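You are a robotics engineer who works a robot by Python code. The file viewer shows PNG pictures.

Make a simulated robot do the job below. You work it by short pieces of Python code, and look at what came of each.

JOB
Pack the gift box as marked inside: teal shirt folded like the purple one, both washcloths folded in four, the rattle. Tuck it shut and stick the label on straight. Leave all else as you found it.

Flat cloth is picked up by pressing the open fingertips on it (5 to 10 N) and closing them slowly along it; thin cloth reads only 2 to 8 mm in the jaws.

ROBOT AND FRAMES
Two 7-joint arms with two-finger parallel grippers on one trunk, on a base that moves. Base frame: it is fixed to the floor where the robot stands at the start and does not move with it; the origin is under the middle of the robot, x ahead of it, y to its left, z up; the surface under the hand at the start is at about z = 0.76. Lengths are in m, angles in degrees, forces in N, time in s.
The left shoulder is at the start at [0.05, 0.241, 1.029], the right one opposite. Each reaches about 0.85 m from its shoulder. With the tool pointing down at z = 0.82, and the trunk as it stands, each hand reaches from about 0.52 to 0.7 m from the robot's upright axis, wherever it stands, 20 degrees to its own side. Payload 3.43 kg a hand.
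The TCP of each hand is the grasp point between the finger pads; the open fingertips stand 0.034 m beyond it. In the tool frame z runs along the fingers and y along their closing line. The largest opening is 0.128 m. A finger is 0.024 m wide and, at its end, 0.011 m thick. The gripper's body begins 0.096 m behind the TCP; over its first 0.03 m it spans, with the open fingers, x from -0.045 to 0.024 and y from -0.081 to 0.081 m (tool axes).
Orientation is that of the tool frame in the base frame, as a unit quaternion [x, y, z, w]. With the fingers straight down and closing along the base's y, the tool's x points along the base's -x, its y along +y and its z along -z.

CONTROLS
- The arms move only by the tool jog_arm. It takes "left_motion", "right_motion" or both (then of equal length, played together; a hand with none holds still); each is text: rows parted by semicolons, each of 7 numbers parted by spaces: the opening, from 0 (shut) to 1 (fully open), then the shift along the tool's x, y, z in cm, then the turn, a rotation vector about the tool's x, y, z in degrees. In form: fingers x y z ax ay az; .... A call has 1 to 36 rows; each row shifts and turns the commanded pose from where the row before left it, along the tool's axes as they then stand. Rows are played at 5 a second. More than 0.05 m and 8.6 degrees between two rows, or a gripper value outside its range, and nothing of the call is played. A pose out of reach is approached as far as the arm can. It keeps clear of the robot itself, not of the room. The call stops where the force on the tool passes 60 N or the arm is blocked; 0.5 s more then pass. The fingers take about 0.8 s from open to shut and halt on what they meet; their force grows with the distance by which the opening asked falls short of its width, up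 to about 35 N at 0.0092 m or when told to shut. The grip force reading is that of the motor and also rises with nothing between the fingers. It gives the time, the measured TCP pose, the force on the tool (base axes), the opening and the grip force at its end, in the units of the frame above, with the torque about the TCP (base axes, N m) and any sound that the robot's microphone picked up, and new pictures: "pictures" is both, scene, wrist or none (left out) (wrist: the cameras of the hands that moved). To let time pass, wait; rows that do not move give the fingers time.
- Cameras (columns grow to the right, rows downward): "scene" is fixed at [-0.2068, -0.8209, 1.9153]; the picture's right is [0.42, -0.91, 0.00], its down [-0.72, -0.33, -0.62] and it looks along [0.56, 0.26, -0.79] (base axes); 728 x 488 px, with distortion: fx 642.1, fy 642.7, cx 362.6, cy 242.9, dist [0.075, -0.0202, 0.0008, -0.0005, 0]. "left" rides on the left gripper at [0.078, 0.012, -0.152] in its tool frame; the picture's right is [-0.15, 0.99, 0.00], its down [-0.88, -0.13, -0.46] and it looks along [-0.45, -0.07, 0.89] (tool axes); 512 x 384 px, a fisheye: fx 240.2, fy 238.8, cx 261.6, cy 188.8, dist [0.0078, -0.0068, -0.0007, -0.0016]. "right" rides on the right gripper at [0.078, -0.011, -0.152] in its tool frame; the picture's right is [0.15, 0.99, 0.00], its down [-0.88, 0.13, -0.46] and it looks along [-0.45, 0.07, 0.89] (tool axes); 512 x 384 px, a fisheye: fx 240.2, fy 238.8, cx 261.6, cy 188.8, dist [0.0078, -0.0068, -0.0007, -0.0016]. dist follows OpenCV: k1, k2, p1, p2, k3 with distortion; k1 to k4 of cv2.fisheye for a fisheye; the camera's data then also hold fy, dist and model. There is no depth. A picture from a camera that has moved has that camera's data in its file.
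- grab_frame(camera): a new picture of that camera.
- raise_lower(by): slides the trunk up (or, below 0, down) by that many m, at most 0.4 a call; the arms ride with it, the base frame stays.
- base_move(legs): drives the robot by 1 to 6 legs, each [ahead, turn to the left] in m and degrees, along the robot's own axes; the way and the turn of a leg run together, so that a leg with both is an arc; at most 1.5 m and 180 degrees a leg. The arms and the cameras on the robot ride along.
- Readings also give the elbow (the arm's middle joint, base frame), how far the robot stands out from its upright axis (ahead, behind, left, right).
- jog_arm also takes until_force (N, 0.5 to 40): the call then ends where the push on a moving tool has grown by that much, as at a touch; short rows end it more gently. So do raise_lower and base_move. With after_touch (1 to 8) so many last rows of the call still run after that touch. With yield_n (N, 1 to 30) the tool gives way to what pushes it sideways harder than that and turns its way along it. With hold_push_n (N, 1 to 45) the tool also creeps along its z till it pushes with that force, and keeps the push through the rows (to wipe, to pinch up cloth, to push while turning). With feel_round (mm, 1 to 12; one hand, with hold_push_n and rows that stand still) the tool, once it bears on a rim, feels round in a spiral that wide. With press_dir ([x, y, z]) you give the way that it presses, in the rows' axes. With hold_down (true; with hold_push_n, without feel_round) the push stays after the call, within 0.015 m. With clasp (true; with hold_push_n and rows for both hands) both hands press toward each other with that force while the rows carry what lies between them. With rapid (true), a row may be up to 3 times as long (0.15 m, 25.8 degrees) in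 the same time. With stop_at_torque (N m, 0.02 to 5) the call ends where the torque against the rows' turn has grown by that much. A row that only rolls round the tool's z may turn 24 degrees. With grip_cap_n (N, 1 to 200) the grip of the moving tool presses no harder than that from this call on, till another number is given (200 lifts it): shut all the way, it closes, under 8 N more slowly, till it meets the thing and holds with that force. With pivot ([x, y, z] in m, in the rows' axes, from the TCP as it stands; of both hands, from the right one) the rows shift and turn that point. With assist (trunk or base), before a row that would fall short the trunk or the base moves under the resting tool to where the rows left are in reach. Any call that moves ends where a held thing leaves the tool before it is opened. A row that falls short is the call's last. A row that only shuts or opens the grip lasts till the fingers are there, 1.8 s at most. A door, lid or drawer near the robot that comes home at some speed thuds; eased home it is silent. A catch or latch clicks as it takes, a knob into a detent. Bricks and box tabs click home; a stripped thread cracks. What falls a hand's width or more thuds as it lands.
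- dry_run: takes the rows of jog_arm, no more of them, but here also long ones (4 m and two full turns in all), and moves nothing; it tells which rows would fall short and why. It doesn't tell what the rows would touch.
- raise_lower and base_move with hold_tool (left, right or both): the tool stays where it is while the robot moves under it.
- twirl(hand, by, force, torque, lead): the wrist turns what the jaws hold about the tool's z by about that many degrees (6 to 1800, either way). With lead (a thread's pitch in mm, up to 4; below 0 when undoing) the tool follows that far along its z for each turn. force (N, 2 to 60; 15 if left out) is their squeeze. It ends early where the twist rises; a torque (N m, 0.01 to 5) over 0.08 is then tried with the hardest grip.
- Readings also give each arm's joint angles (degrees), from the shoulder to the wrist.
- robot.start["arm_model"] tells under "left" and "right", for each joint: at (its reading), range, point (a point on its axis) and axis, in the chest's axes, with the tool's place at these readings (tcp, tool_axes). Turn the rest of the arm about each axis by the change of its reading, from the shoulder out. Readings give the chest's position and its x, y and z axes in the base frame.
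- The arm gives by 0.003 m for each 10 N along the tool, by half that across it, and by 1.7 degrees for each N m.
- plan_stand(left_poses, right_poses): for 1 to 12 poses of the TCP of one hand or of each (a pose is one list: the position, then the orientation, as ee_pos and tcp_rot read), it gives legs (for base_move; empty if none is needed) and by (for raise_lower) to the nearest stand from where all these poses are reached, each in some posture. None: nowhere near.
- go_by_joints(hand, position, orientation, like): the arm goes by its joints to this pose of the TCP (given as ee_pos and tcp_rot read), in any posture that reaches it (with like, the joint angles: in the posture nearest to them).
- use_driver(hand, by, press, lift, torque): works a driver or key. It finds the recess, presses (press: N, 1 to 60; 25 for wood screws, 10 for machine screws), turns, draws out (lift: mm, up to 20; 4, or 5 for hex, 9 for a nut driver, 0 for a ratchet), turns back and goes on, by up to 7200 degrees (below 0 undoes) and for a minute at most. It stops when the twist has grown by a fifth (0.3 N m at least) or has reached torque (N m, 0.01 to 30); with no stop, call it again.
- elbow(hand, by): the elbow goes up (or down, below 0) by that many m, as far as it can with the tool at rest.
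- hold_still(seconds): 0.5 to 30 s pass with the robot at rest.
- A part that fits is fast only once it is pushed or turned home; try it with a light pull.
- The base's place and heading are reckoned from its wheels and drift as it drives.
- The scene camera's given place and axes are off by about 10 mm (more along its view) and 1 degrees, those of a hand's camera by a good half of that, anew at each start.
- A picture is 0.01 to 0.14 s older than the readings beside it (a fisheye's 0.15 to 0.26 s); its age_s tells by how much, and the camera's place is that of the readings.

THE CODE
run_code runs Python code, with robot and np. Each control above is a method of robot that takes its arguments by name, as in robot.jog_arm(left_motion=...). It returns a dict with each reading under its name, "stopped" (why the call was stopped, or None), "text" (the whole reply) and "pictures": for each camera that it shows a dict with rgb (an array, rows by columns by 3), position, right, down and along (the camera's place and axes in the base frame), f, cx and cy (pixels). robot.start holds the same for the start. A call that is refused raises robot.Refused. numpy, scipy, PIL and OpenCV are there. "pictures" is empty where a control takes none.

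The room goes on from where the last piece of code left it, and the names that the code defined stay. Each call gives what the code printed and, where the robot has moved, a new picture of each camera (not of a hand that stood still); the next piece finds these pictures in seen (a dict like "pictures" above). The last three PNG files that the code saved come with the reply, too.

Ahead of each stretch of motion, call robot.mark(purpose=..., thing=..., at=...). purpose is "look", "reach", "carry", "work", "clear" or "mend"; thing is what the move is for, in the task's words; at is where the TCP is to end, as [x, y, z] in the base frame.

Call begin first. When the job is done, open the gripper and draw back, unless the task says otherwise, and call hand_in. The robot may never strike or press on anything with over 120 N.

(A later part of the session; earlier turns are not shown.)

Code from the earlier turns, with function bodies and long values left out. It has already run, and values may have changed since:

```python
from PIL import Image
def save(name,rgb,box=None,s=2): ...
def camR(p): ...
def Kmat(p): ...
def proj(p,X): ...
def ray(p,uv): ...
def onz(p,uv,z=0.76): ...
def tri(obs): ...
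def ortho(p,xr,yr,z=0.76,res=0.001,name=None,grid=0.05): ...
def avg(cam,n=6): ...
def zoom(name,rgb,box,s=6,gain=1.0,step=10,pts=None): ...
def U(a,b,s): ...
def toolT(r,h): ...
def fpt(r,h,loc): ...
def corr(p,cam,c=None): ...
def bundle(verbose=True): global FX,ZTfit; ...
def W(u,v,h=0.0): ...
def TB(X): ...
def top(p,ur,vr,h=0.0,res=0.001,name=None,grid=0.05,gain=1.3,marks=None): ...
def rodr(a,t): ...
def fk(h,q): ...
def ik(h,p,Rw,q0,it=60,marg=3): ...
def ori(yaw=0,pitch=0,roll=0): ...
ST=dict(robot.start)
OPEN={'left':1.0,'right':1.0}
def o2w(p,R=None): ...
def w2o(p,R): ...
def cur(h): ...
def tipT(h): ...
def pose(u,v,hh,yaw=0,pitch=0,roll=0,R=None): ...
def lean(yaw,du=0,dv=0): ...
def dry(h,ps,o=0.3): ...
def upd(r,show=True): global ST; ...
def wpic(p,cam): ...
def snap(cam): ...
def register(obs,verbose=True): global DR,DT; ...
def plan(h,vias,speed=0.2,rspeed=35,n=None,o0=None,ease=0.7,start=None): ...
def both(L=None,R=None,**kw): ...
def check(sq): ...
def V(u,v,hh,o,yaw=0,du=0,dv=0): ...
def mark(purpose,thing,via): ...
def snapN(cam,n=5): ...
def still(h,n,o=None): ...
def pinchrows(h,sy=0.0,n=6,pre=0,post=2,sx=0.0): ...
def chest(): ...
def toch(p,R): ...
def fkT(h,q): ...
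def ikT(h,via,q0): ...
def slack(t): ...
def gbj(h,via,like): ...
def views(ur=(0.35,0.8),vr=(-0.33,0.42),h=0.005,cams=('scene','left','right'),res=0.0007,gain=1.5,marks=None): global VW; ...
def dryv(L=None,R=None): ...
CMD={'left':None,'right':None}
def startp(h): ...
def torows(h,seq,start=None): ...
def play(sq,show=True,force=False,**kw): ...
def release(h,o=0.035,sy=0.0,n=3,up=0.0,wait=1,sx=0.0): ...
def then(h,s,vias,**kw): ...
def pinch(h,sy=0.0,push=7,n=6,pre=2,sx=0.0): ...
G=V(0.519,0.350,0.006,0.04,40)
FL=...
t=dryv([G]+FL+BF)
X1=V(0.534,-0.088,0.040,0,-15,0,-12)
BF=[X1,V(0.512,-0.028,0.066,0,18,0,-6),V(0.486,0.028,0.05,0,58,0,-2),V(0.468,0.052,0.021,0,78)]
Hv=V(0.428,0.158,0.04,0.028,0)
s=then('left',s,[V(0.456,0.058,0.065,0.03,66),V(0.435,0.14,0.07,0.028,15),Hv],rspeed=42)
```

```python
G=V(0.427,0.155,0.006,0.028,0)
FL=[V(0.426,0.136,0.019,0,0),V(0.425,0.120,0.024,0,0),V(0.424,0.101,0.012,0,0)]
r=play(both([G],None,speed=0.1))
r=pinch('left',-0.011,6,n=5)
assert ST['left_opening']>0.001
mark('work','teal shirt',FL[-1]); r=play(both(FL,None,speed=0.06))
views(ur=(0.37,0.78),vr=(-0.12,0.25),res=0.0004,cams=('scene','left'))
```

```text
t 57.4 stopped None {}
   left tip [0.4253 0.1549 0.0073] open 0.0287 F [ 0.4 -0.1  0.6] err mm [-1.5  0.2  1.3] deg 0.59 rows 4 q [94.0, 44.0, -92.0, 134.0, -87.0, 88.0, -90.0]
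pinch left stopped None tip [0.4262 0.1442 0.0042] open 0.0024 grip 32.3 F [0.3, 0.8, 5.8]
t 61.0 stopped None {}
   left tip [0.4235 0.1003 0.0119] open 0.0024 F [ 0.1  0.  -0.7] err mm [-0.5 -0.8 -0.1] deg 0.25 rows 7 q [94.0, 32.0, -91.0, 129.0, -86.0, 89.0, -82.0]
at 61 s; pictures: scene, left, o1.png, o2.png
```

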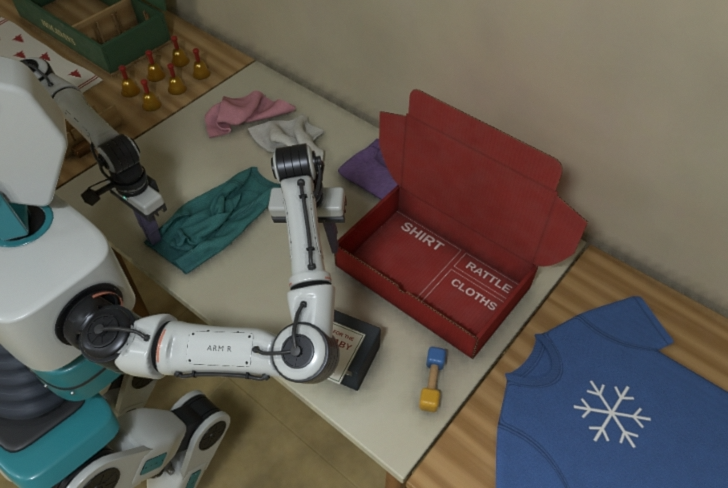

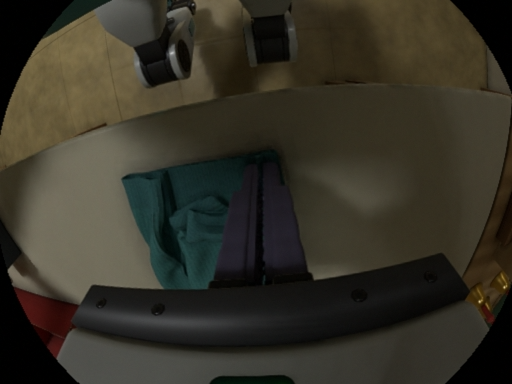

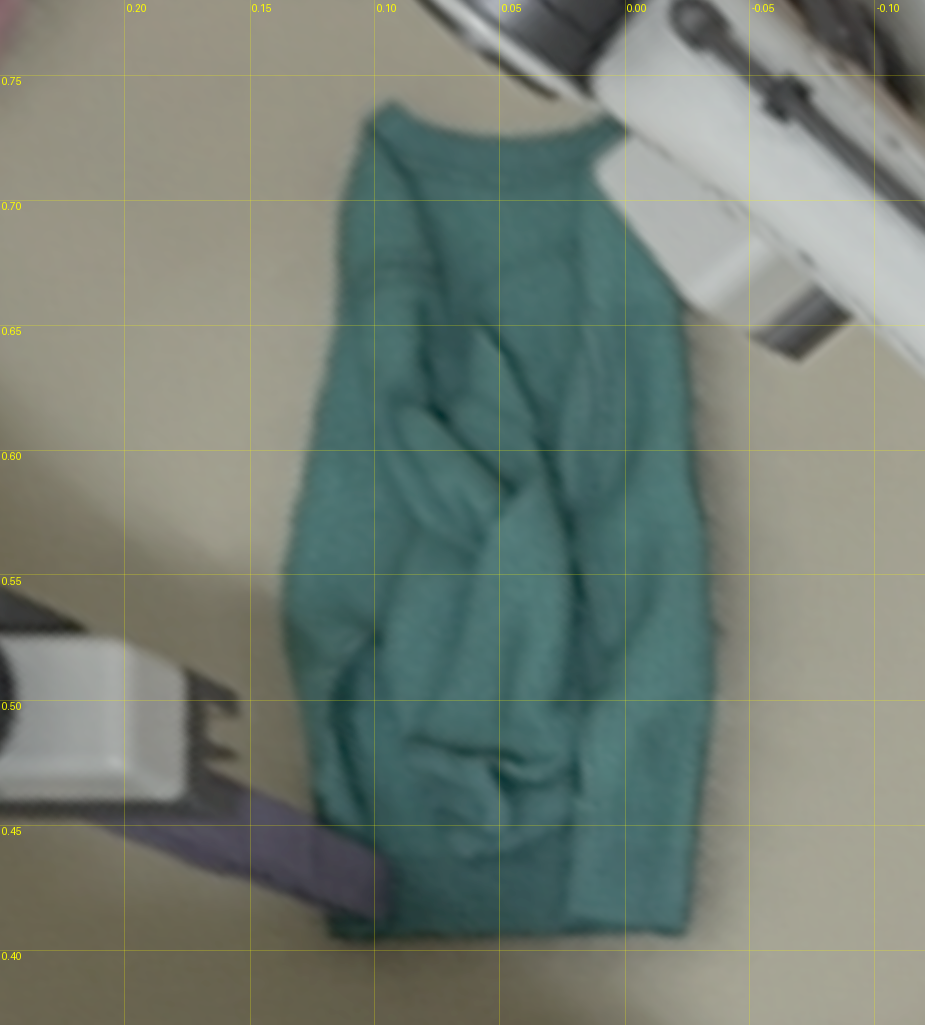

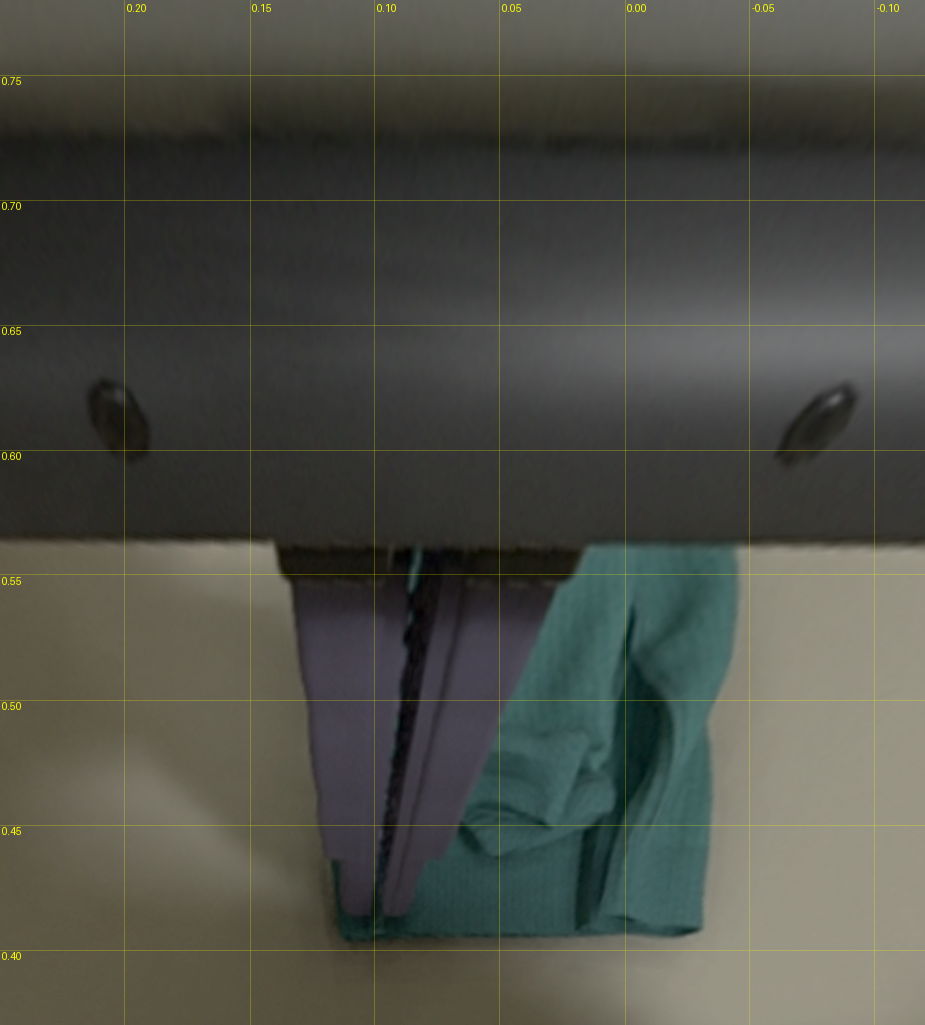

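```python
for ln in (10,15,20,25):
    for yl in (90,):
        Lv=[V(0.5,0.12,0.1,0.03,45,0,-ln/2),V(0.728,0.094,0.05,0.034,yl,0,-ln),V(0.728,0.094,0.01,0.034,yl,0,-ln),V(0.575,0.094,0.135,0,yl,0,-ln),V(0.44,0.094,0.03,0,yl,0,-ln)]
        Rv=[V(0.62,-0.2,0.12,0.03,60,5,ln/2),V(0.728,0.002,0.05,0.034,90,0,ln),V(0.728,0.002,0.01,0.034,90,0,ln),V(0.575,0.002,0.135,0,90,0,ln),V(0.44,0.002,0.03,0,90,0,ln)]
        print(ln,yl,dryv(Lv,Rv))
```

```text
10 90 every row is in reach
15 90 every row is in reach
20 90 every row is in reach
25 90 every row is in reach
at 61 s; pictures: scene
```

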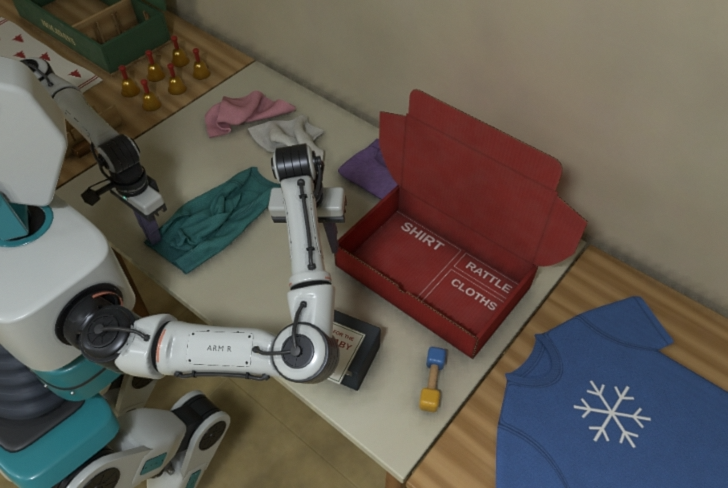

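```python
s=release('left',0.02,-0.012,n=2)
GL=V(0.727,0.092,0.05,0.036,90,0,-15); GR=V(0.727,0.002,0.05,0.036,90,0,15)
s=then('left',s,[V(0.43,0.086,0.05,0.024,5,0,-2),V(0.58,0.10,0.10,0.036,50,0,-12),GL],rspeed=42)
sr=plan('right',[V(0.65,-0.15,0.13,0.036,65,5,10),GR],n=len(s))
mark('reach','teal shirt',GL); r=play({'left':s,'right':sr})
views(ur=(0.37,0.85),vr=(-0.12,0.25),res=0.0004,cams=('scene','left','right'),marks=[(0.727,0.092),(0.727,0.002)])
```

```text
t 64.7 stopped None {}
   left tip [0.7259 0.0909 0.0479] open 0.0352 F [-0.3  0.7  1. ] err mm [-0.9 -1.2 -2. ] deg 0.35 rows 16 q [94.0, 16.0, -88.0, 51.0, -77.0, 86.0, -54.0]
   right tip [0.7268 0.0038 0.049 ] open 0.0365 F [ 0.2  0.1 -0.1] err mm [-0.2  2.  -0.9] deg 0.25 rows 16 q [91.0, 4.0, -81.0, 42.0, 95.0, -88.0, -52.0]
at 65 s; pictures: scene, right, left, o1.png, o2.png, o3.png
```

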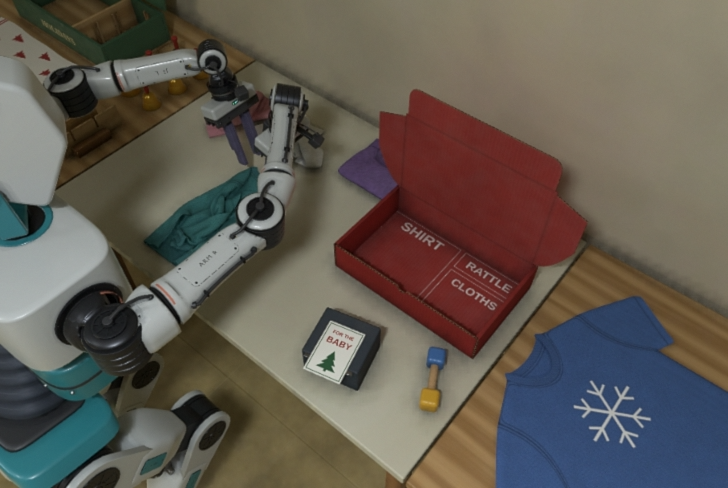

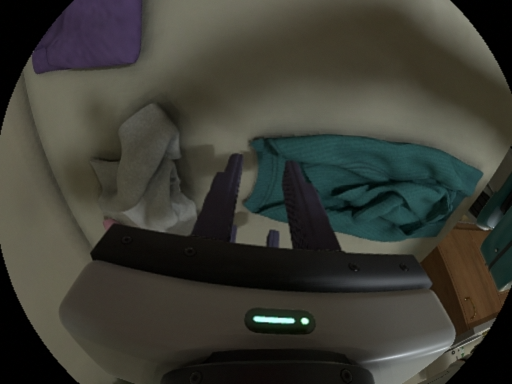

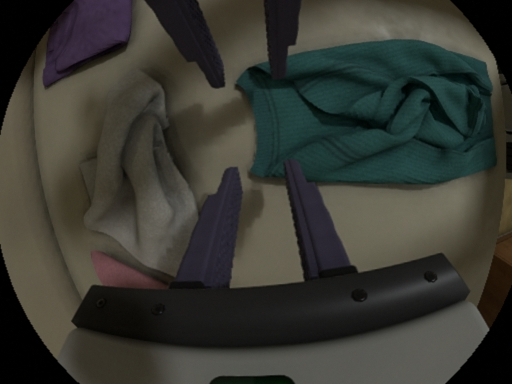

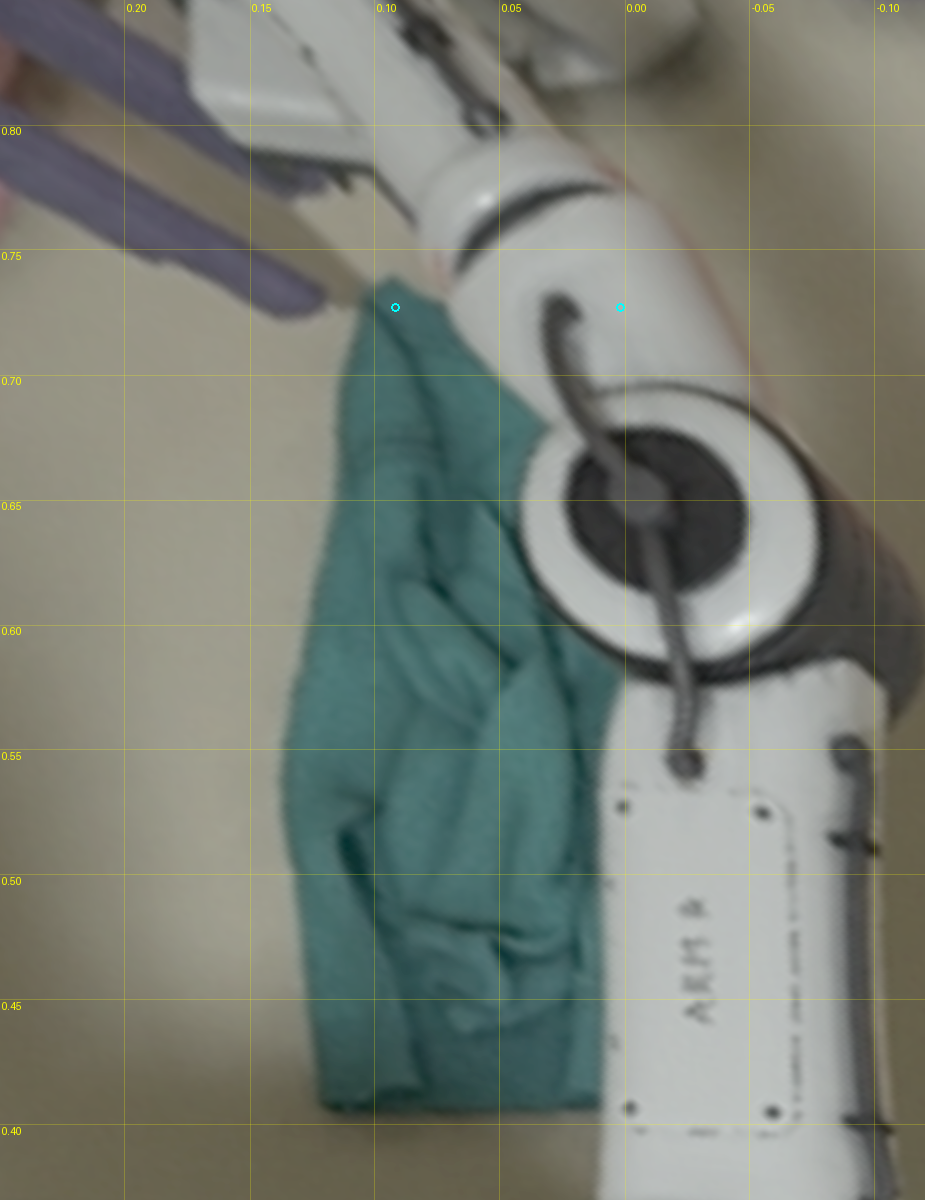

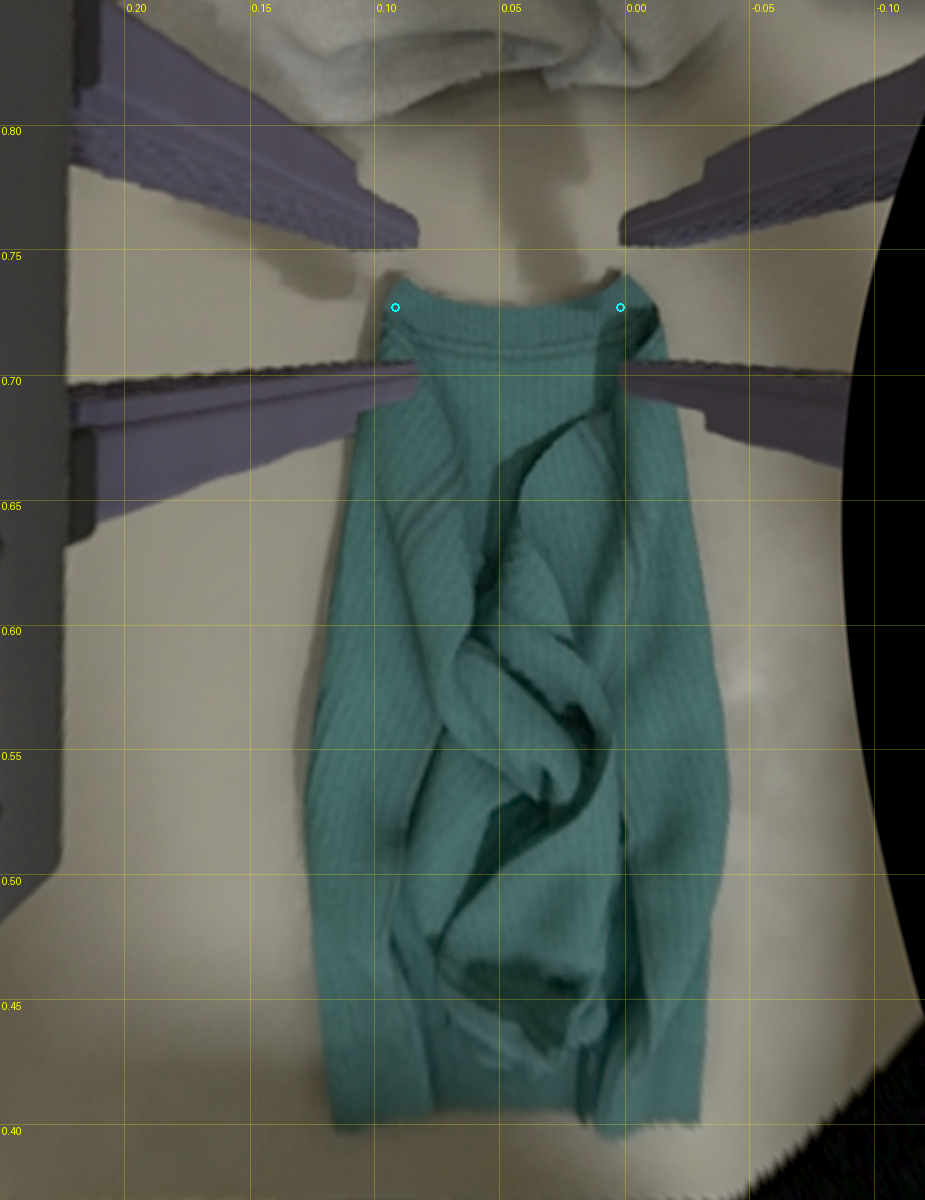

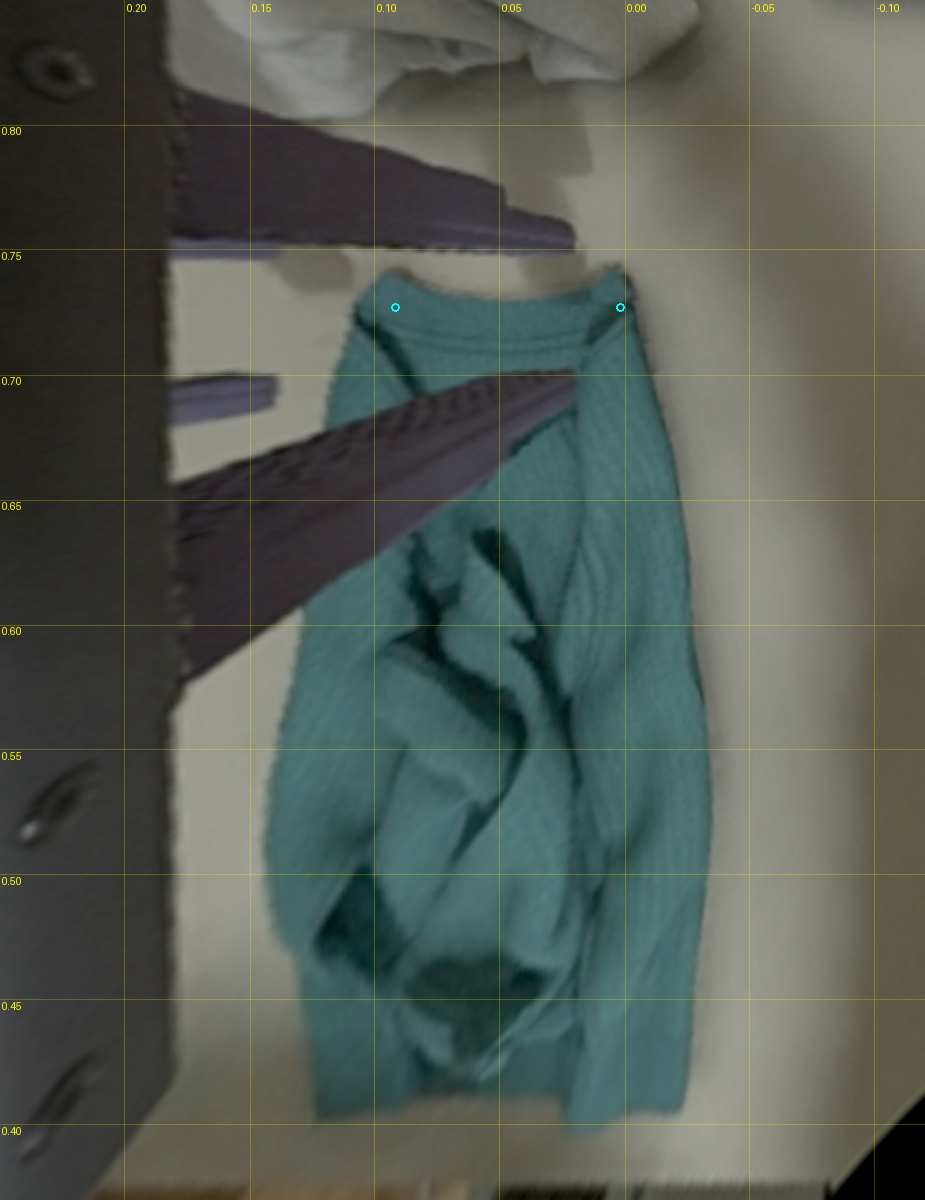

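```python
LW,RW=VW['left'],VW['right']
GL=V(0.727,0.088,0.012,0.036,90,0,-15); GR=V(0.727,0.005,0.012,0.036,90,0,15)
r=play(both([GL],[GR],speed=0.1))
def pinch2(syL,syR,push=7,n=6,pre=2):
    r=robot.jog_arm(left_motion=pinchrows('left',syL,n=n,pre=pre),right_motion=pinchrows('right',syR,n=n,pre=pre),hold_push_n=push); upd(r,False)
    for h in('left','right'):
        OPEN[h]=0; p,R=cur(h); CMD[h]=(p+R[:,2]*0.002,R)
        print('pinch',h,'stopped',r['stopped'],'tip',tipT(h).round(4),'open',ST[h+'_opening'],'grip',ST[h+'_grasp_force'],'F',ST[h+'_wrist_force'])
    return r
r=pinch2(0.014,0.014,pre=3)
a=zoom(None,snap('left')['rgb'],(170,30,400,240),4,1.7,step=0); b=zoom(None,snap('right')['rgb'],(170,70,400,280),4,1.7,step=0)
def side(name,*ims):
    Wd=Image.new('RGB',(sum(i.width for i in ims),max(i.height for i in ims))); x=0
    for i in ims: Wd.paste(i,(x,0)); x+=i.width
    Wd.save(name)
side('z1.png',a,b)
```

```text
t 65.8 stopped None {}
   left tip [0.728  0.0884 0.0121] open 0.0352 F [-0.2  0.5  0.6] err mm [1.1 0.3 0.2] deg 0.45 rows 4 q [90.0, 15.0, -89.0, 51.0, -78.0, 82.0, -55.0]
   right tip [0.7284 0.0062 0.0109] open 0.0367 F [-0.1  0.2  0.4] err mm [ 1.4  1.4 -1. ] deg 0.25 rows 4 q [87.0, 4.0, -81.0, 43.0, 93.0, -85.0, -52.0]
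pinch left stopped None tip [0.7146 0.0857 0.0087] open 0.0001 grip 26.8 F [1.4, 0.0, 5.1]
pinch right stopped None tip [0.7159 0.0082 0.0084] open 0.0001 grip 13.4 F [1.0, -0.5, 7.9]
at 68 s; pictures: scene, right, left, z1.png
```

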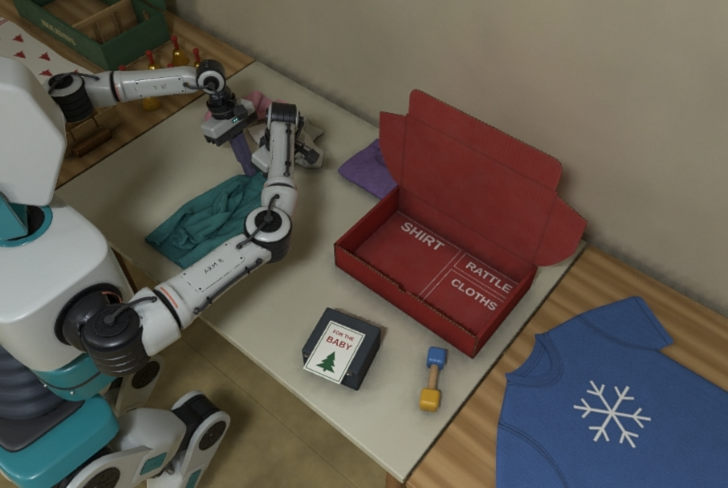

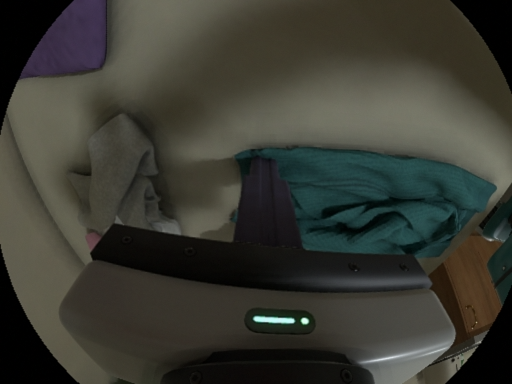

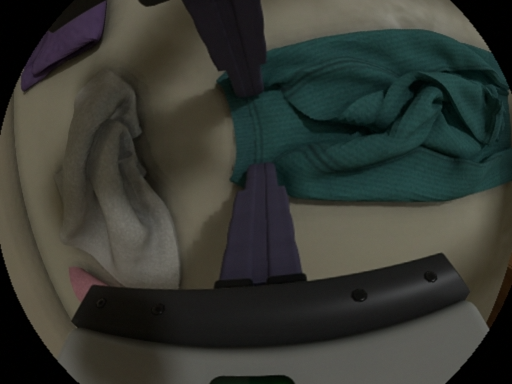

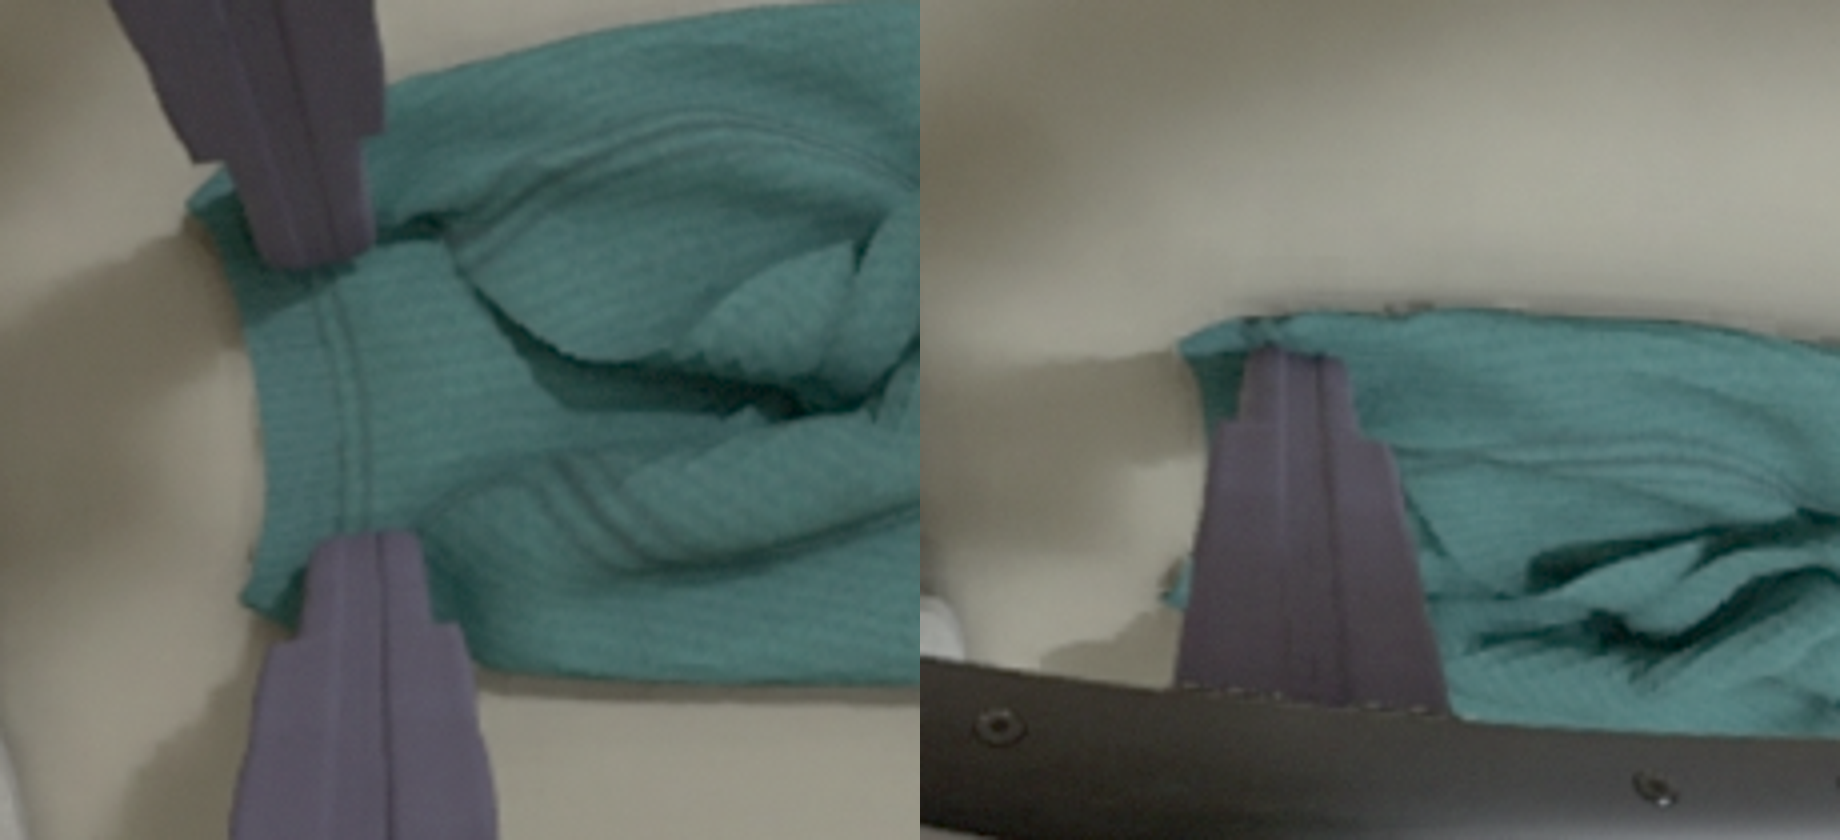

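```python
G=V(0.706,0.048,0.0065,0.030,90)
Rp=V(0.60,-0.17,0.12,0.06,90,0,20)
Lv=[V(0.712,0.086,0.035,0.008,90,0,-13),V(0.707,0.056,0.04,0.030,90,0,-4),V(0.706,0.048,0.025,0.030,90),G]
Rv=[V(0.714,0.0,0.04,0.0,90,0,16),V(0.67,-0.10,0.09,0.04,90,0,20),Rp]
sq=both(Lv,Rv,speed=0.14,n=12)
FL=[V(0.655,0.048,0.062,0,90),V(0.575,0.048,0.122,0,90),V(0.50,0.047,0.092,0,90),V(0.460,0.047,0.040,0,90)]
print(dryv(Lv+FL,Rv))
mark('mend','teal shirt',G); r=play(sq)
r=pinch('left',0.012,7,n=5)
a=zoom(None,snap('left')['rgb'],(170,30,400,240),4,1.7,step=0); b=zoom(None,snap('right')['rgb'],(150,70,400,280),4,1.7,step=0); side('z1.png',a,b)
```

```text
every row is in reach
t 71.8 stopped None {}
   left tip [0.7043 0.048  0.0043] open 0.0299 F [-0.4 -0.1  2.9] err mm [-1.3 -0.2 -2.2] deg 0.7 rows 12 q [93.0, 1.0, -96.0, 46.0, -84.0, 89.0, -45.0]
   right tip [ 0.5969 -0.1702  0.1168] open 0.06 F [-0.3  0.1  0.5] err mm [-2.9 -0.3 -3.2] deg 0.64 rows 12 q [88.0, 49.0, -69.0, 94.0, 105.0, -96.0, -42.0]
pinch left stopped None tip [0.694  0.047  0.0063] open 0.0023 grip 24.6 F [0.8, 0.1, 5.4]
at 74 s; pictures: scene, right, left, z1.png
```

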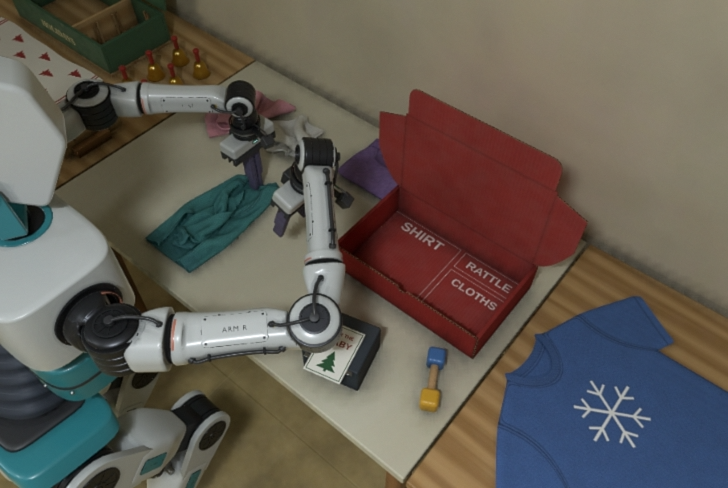

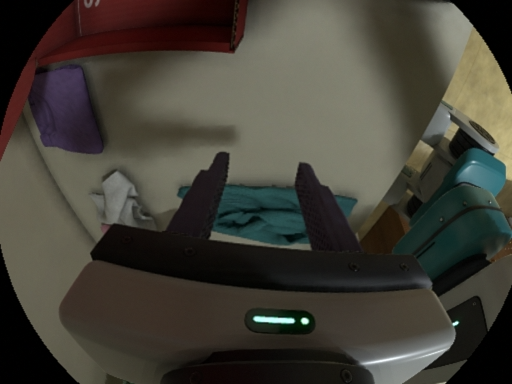

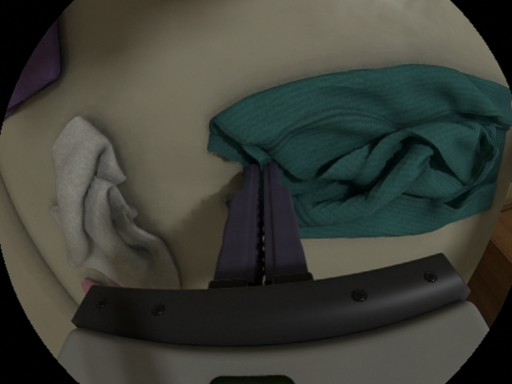

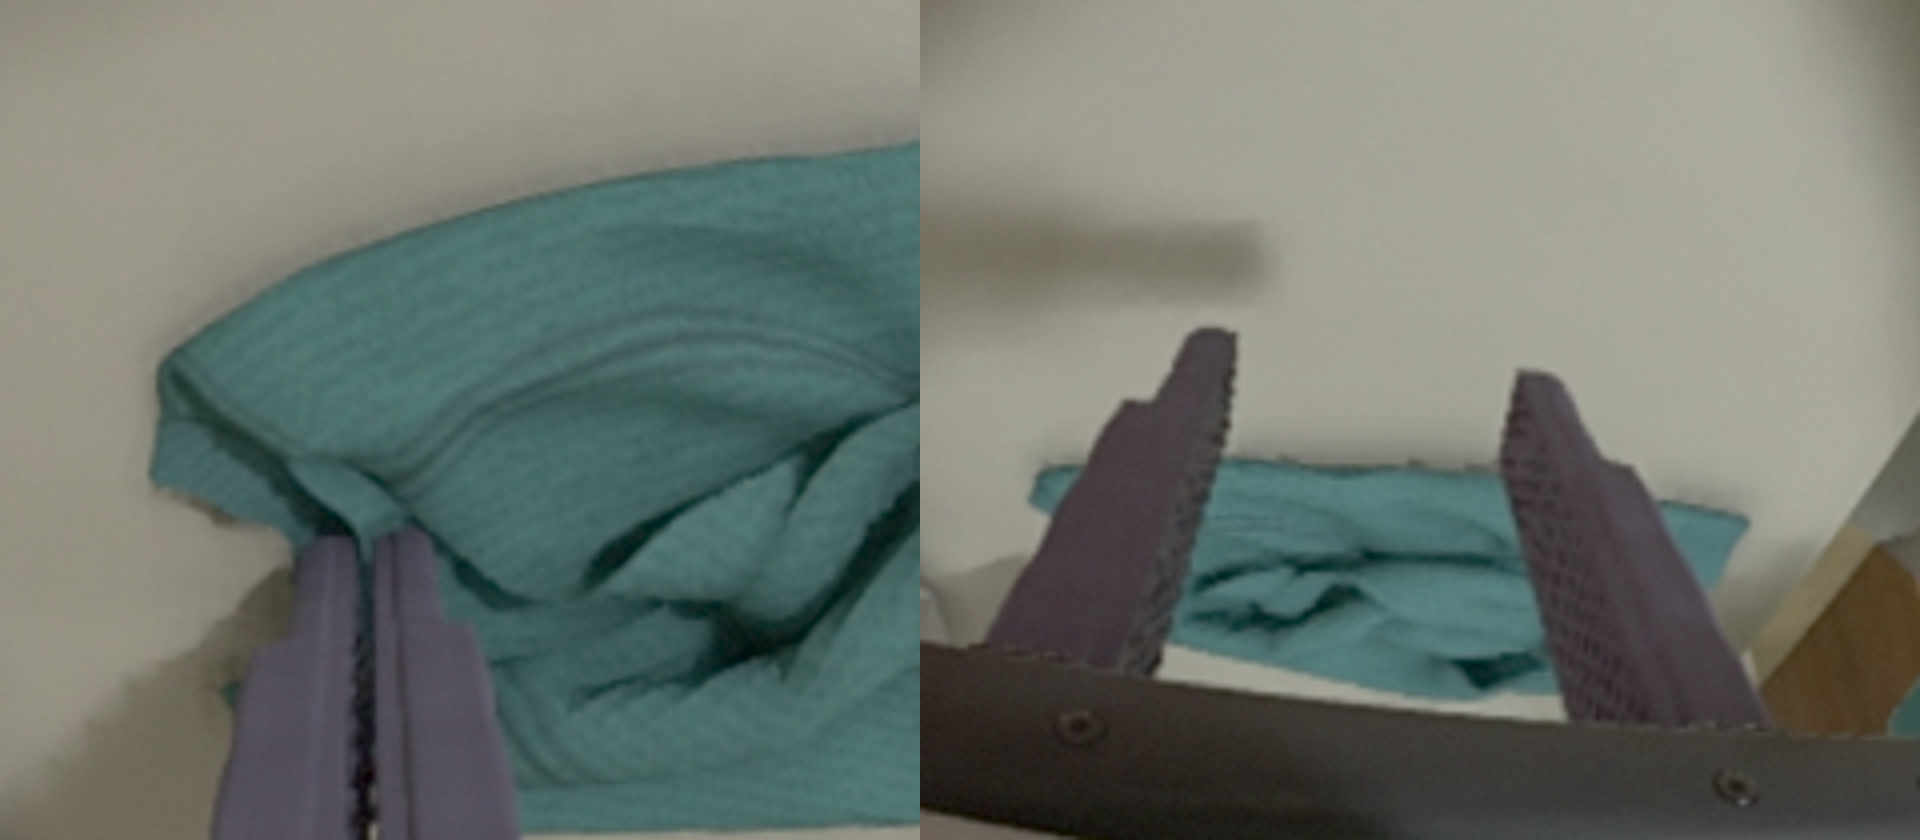

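```python
FL=[V(0.662,0.047,0.062,0,90,5),V(0.585,0.047,0.118,0,90,14),V(0.51,0.047,0.098,0,90,20),V(0.478,0.047,0.066,0,90,22)]
mark('work','teal shirt',V(0.46,0.047,0.04,0,90,22)); r=play(both(FL,None,speed=0.10))
views(ur=(0.37,0.75),vr=(-0.12,0.25),res=0.0004,cams=('scene',),h=0.02)
a=zoom(None,snap('left')['rgb'],(100,30,400,290),3,1.7,step=0); b=zoom(None,snap('right')['rgb'],(150,100,400,280),4,1.7,step=0); side('z1.png',a,b)
```

```text
t 77.5 stopped None {}
   left tip [0.4754 0.0495 0.0635] open 0.0023 F [0.5 0.1 0.2] err mm [-2.2  2.7 -2.3] deg 0.75 rows 17 q [109.0, 19.0, -94.0, 130.0, -96.0, 87.0, 21.0]
at 78 s; pictures: scene, left, o1.png, z1.png
```

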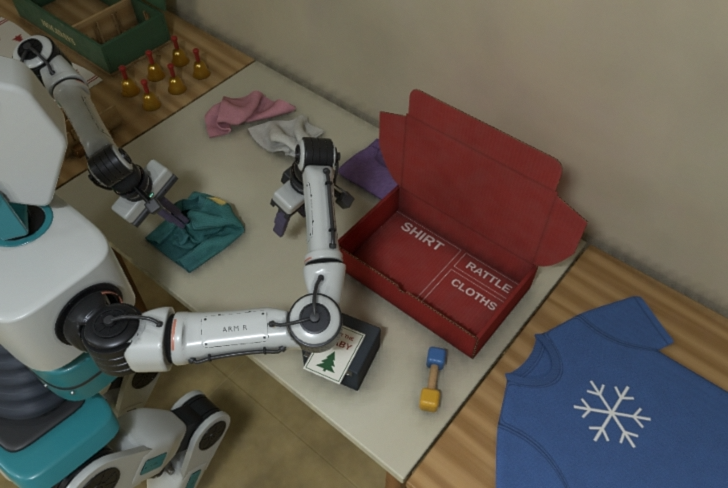

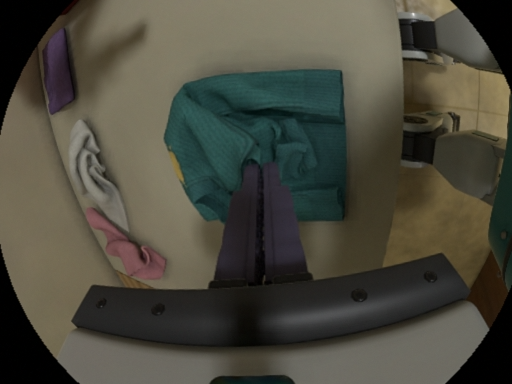

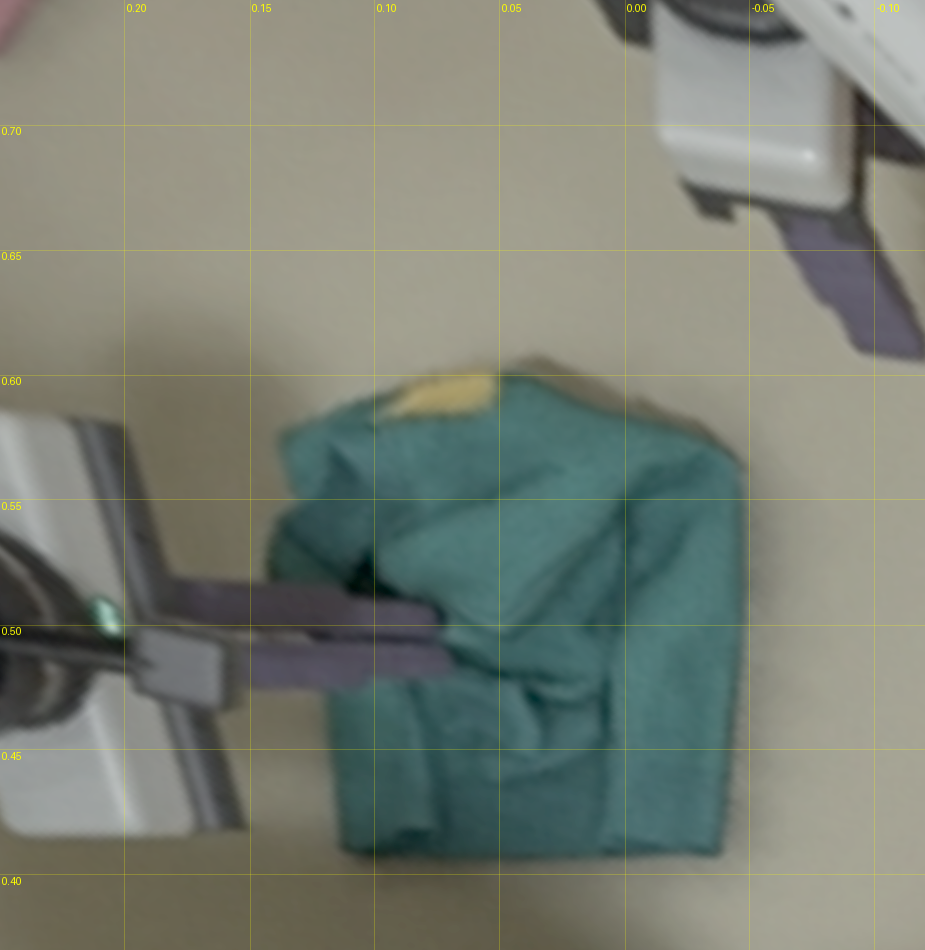

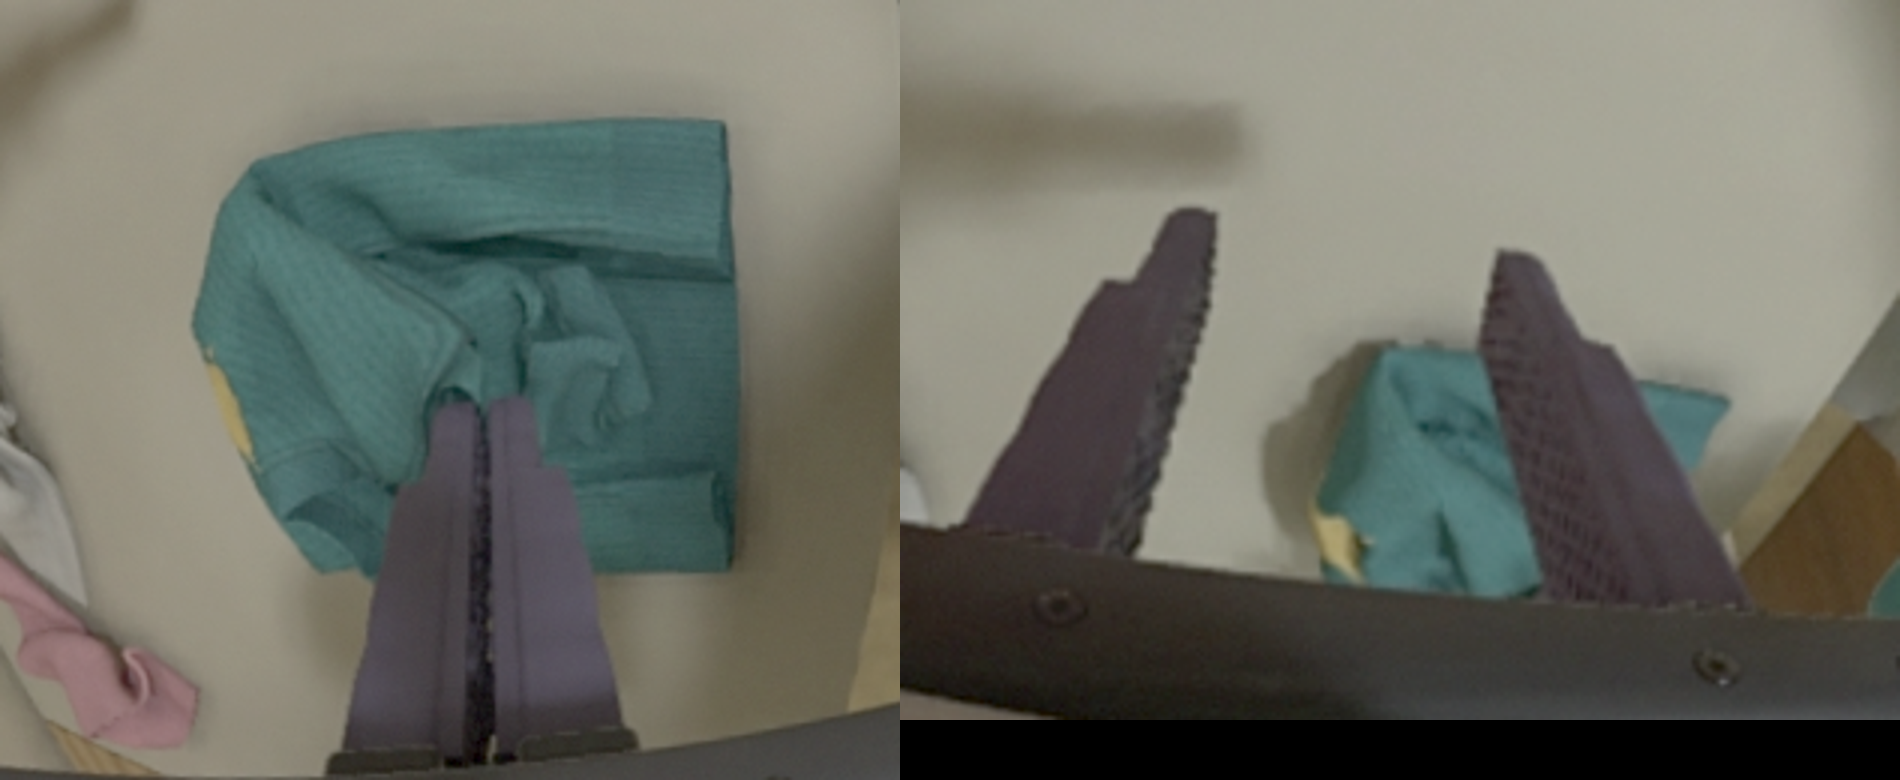

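```python
Sx=snapN('scene',4); Lx=snapN('left',6); Rx=snapN('right',4)
_=zoom('z1.png',Sx['rgb'],(135,175,260,280),10,1.9)
_=zoom('z2.png',Lx['rgb'],(155,60,355,235),7,1.9)
_=zoom('z3.png',Rx['rgb'],(235,170,370,260),10,1.9)
print(ST['left_opening'],ST['left_grasp_force'])
```

```text
0.0023 24.5
at 78 s; pictures: z1.png, z2.png, z3.png
```

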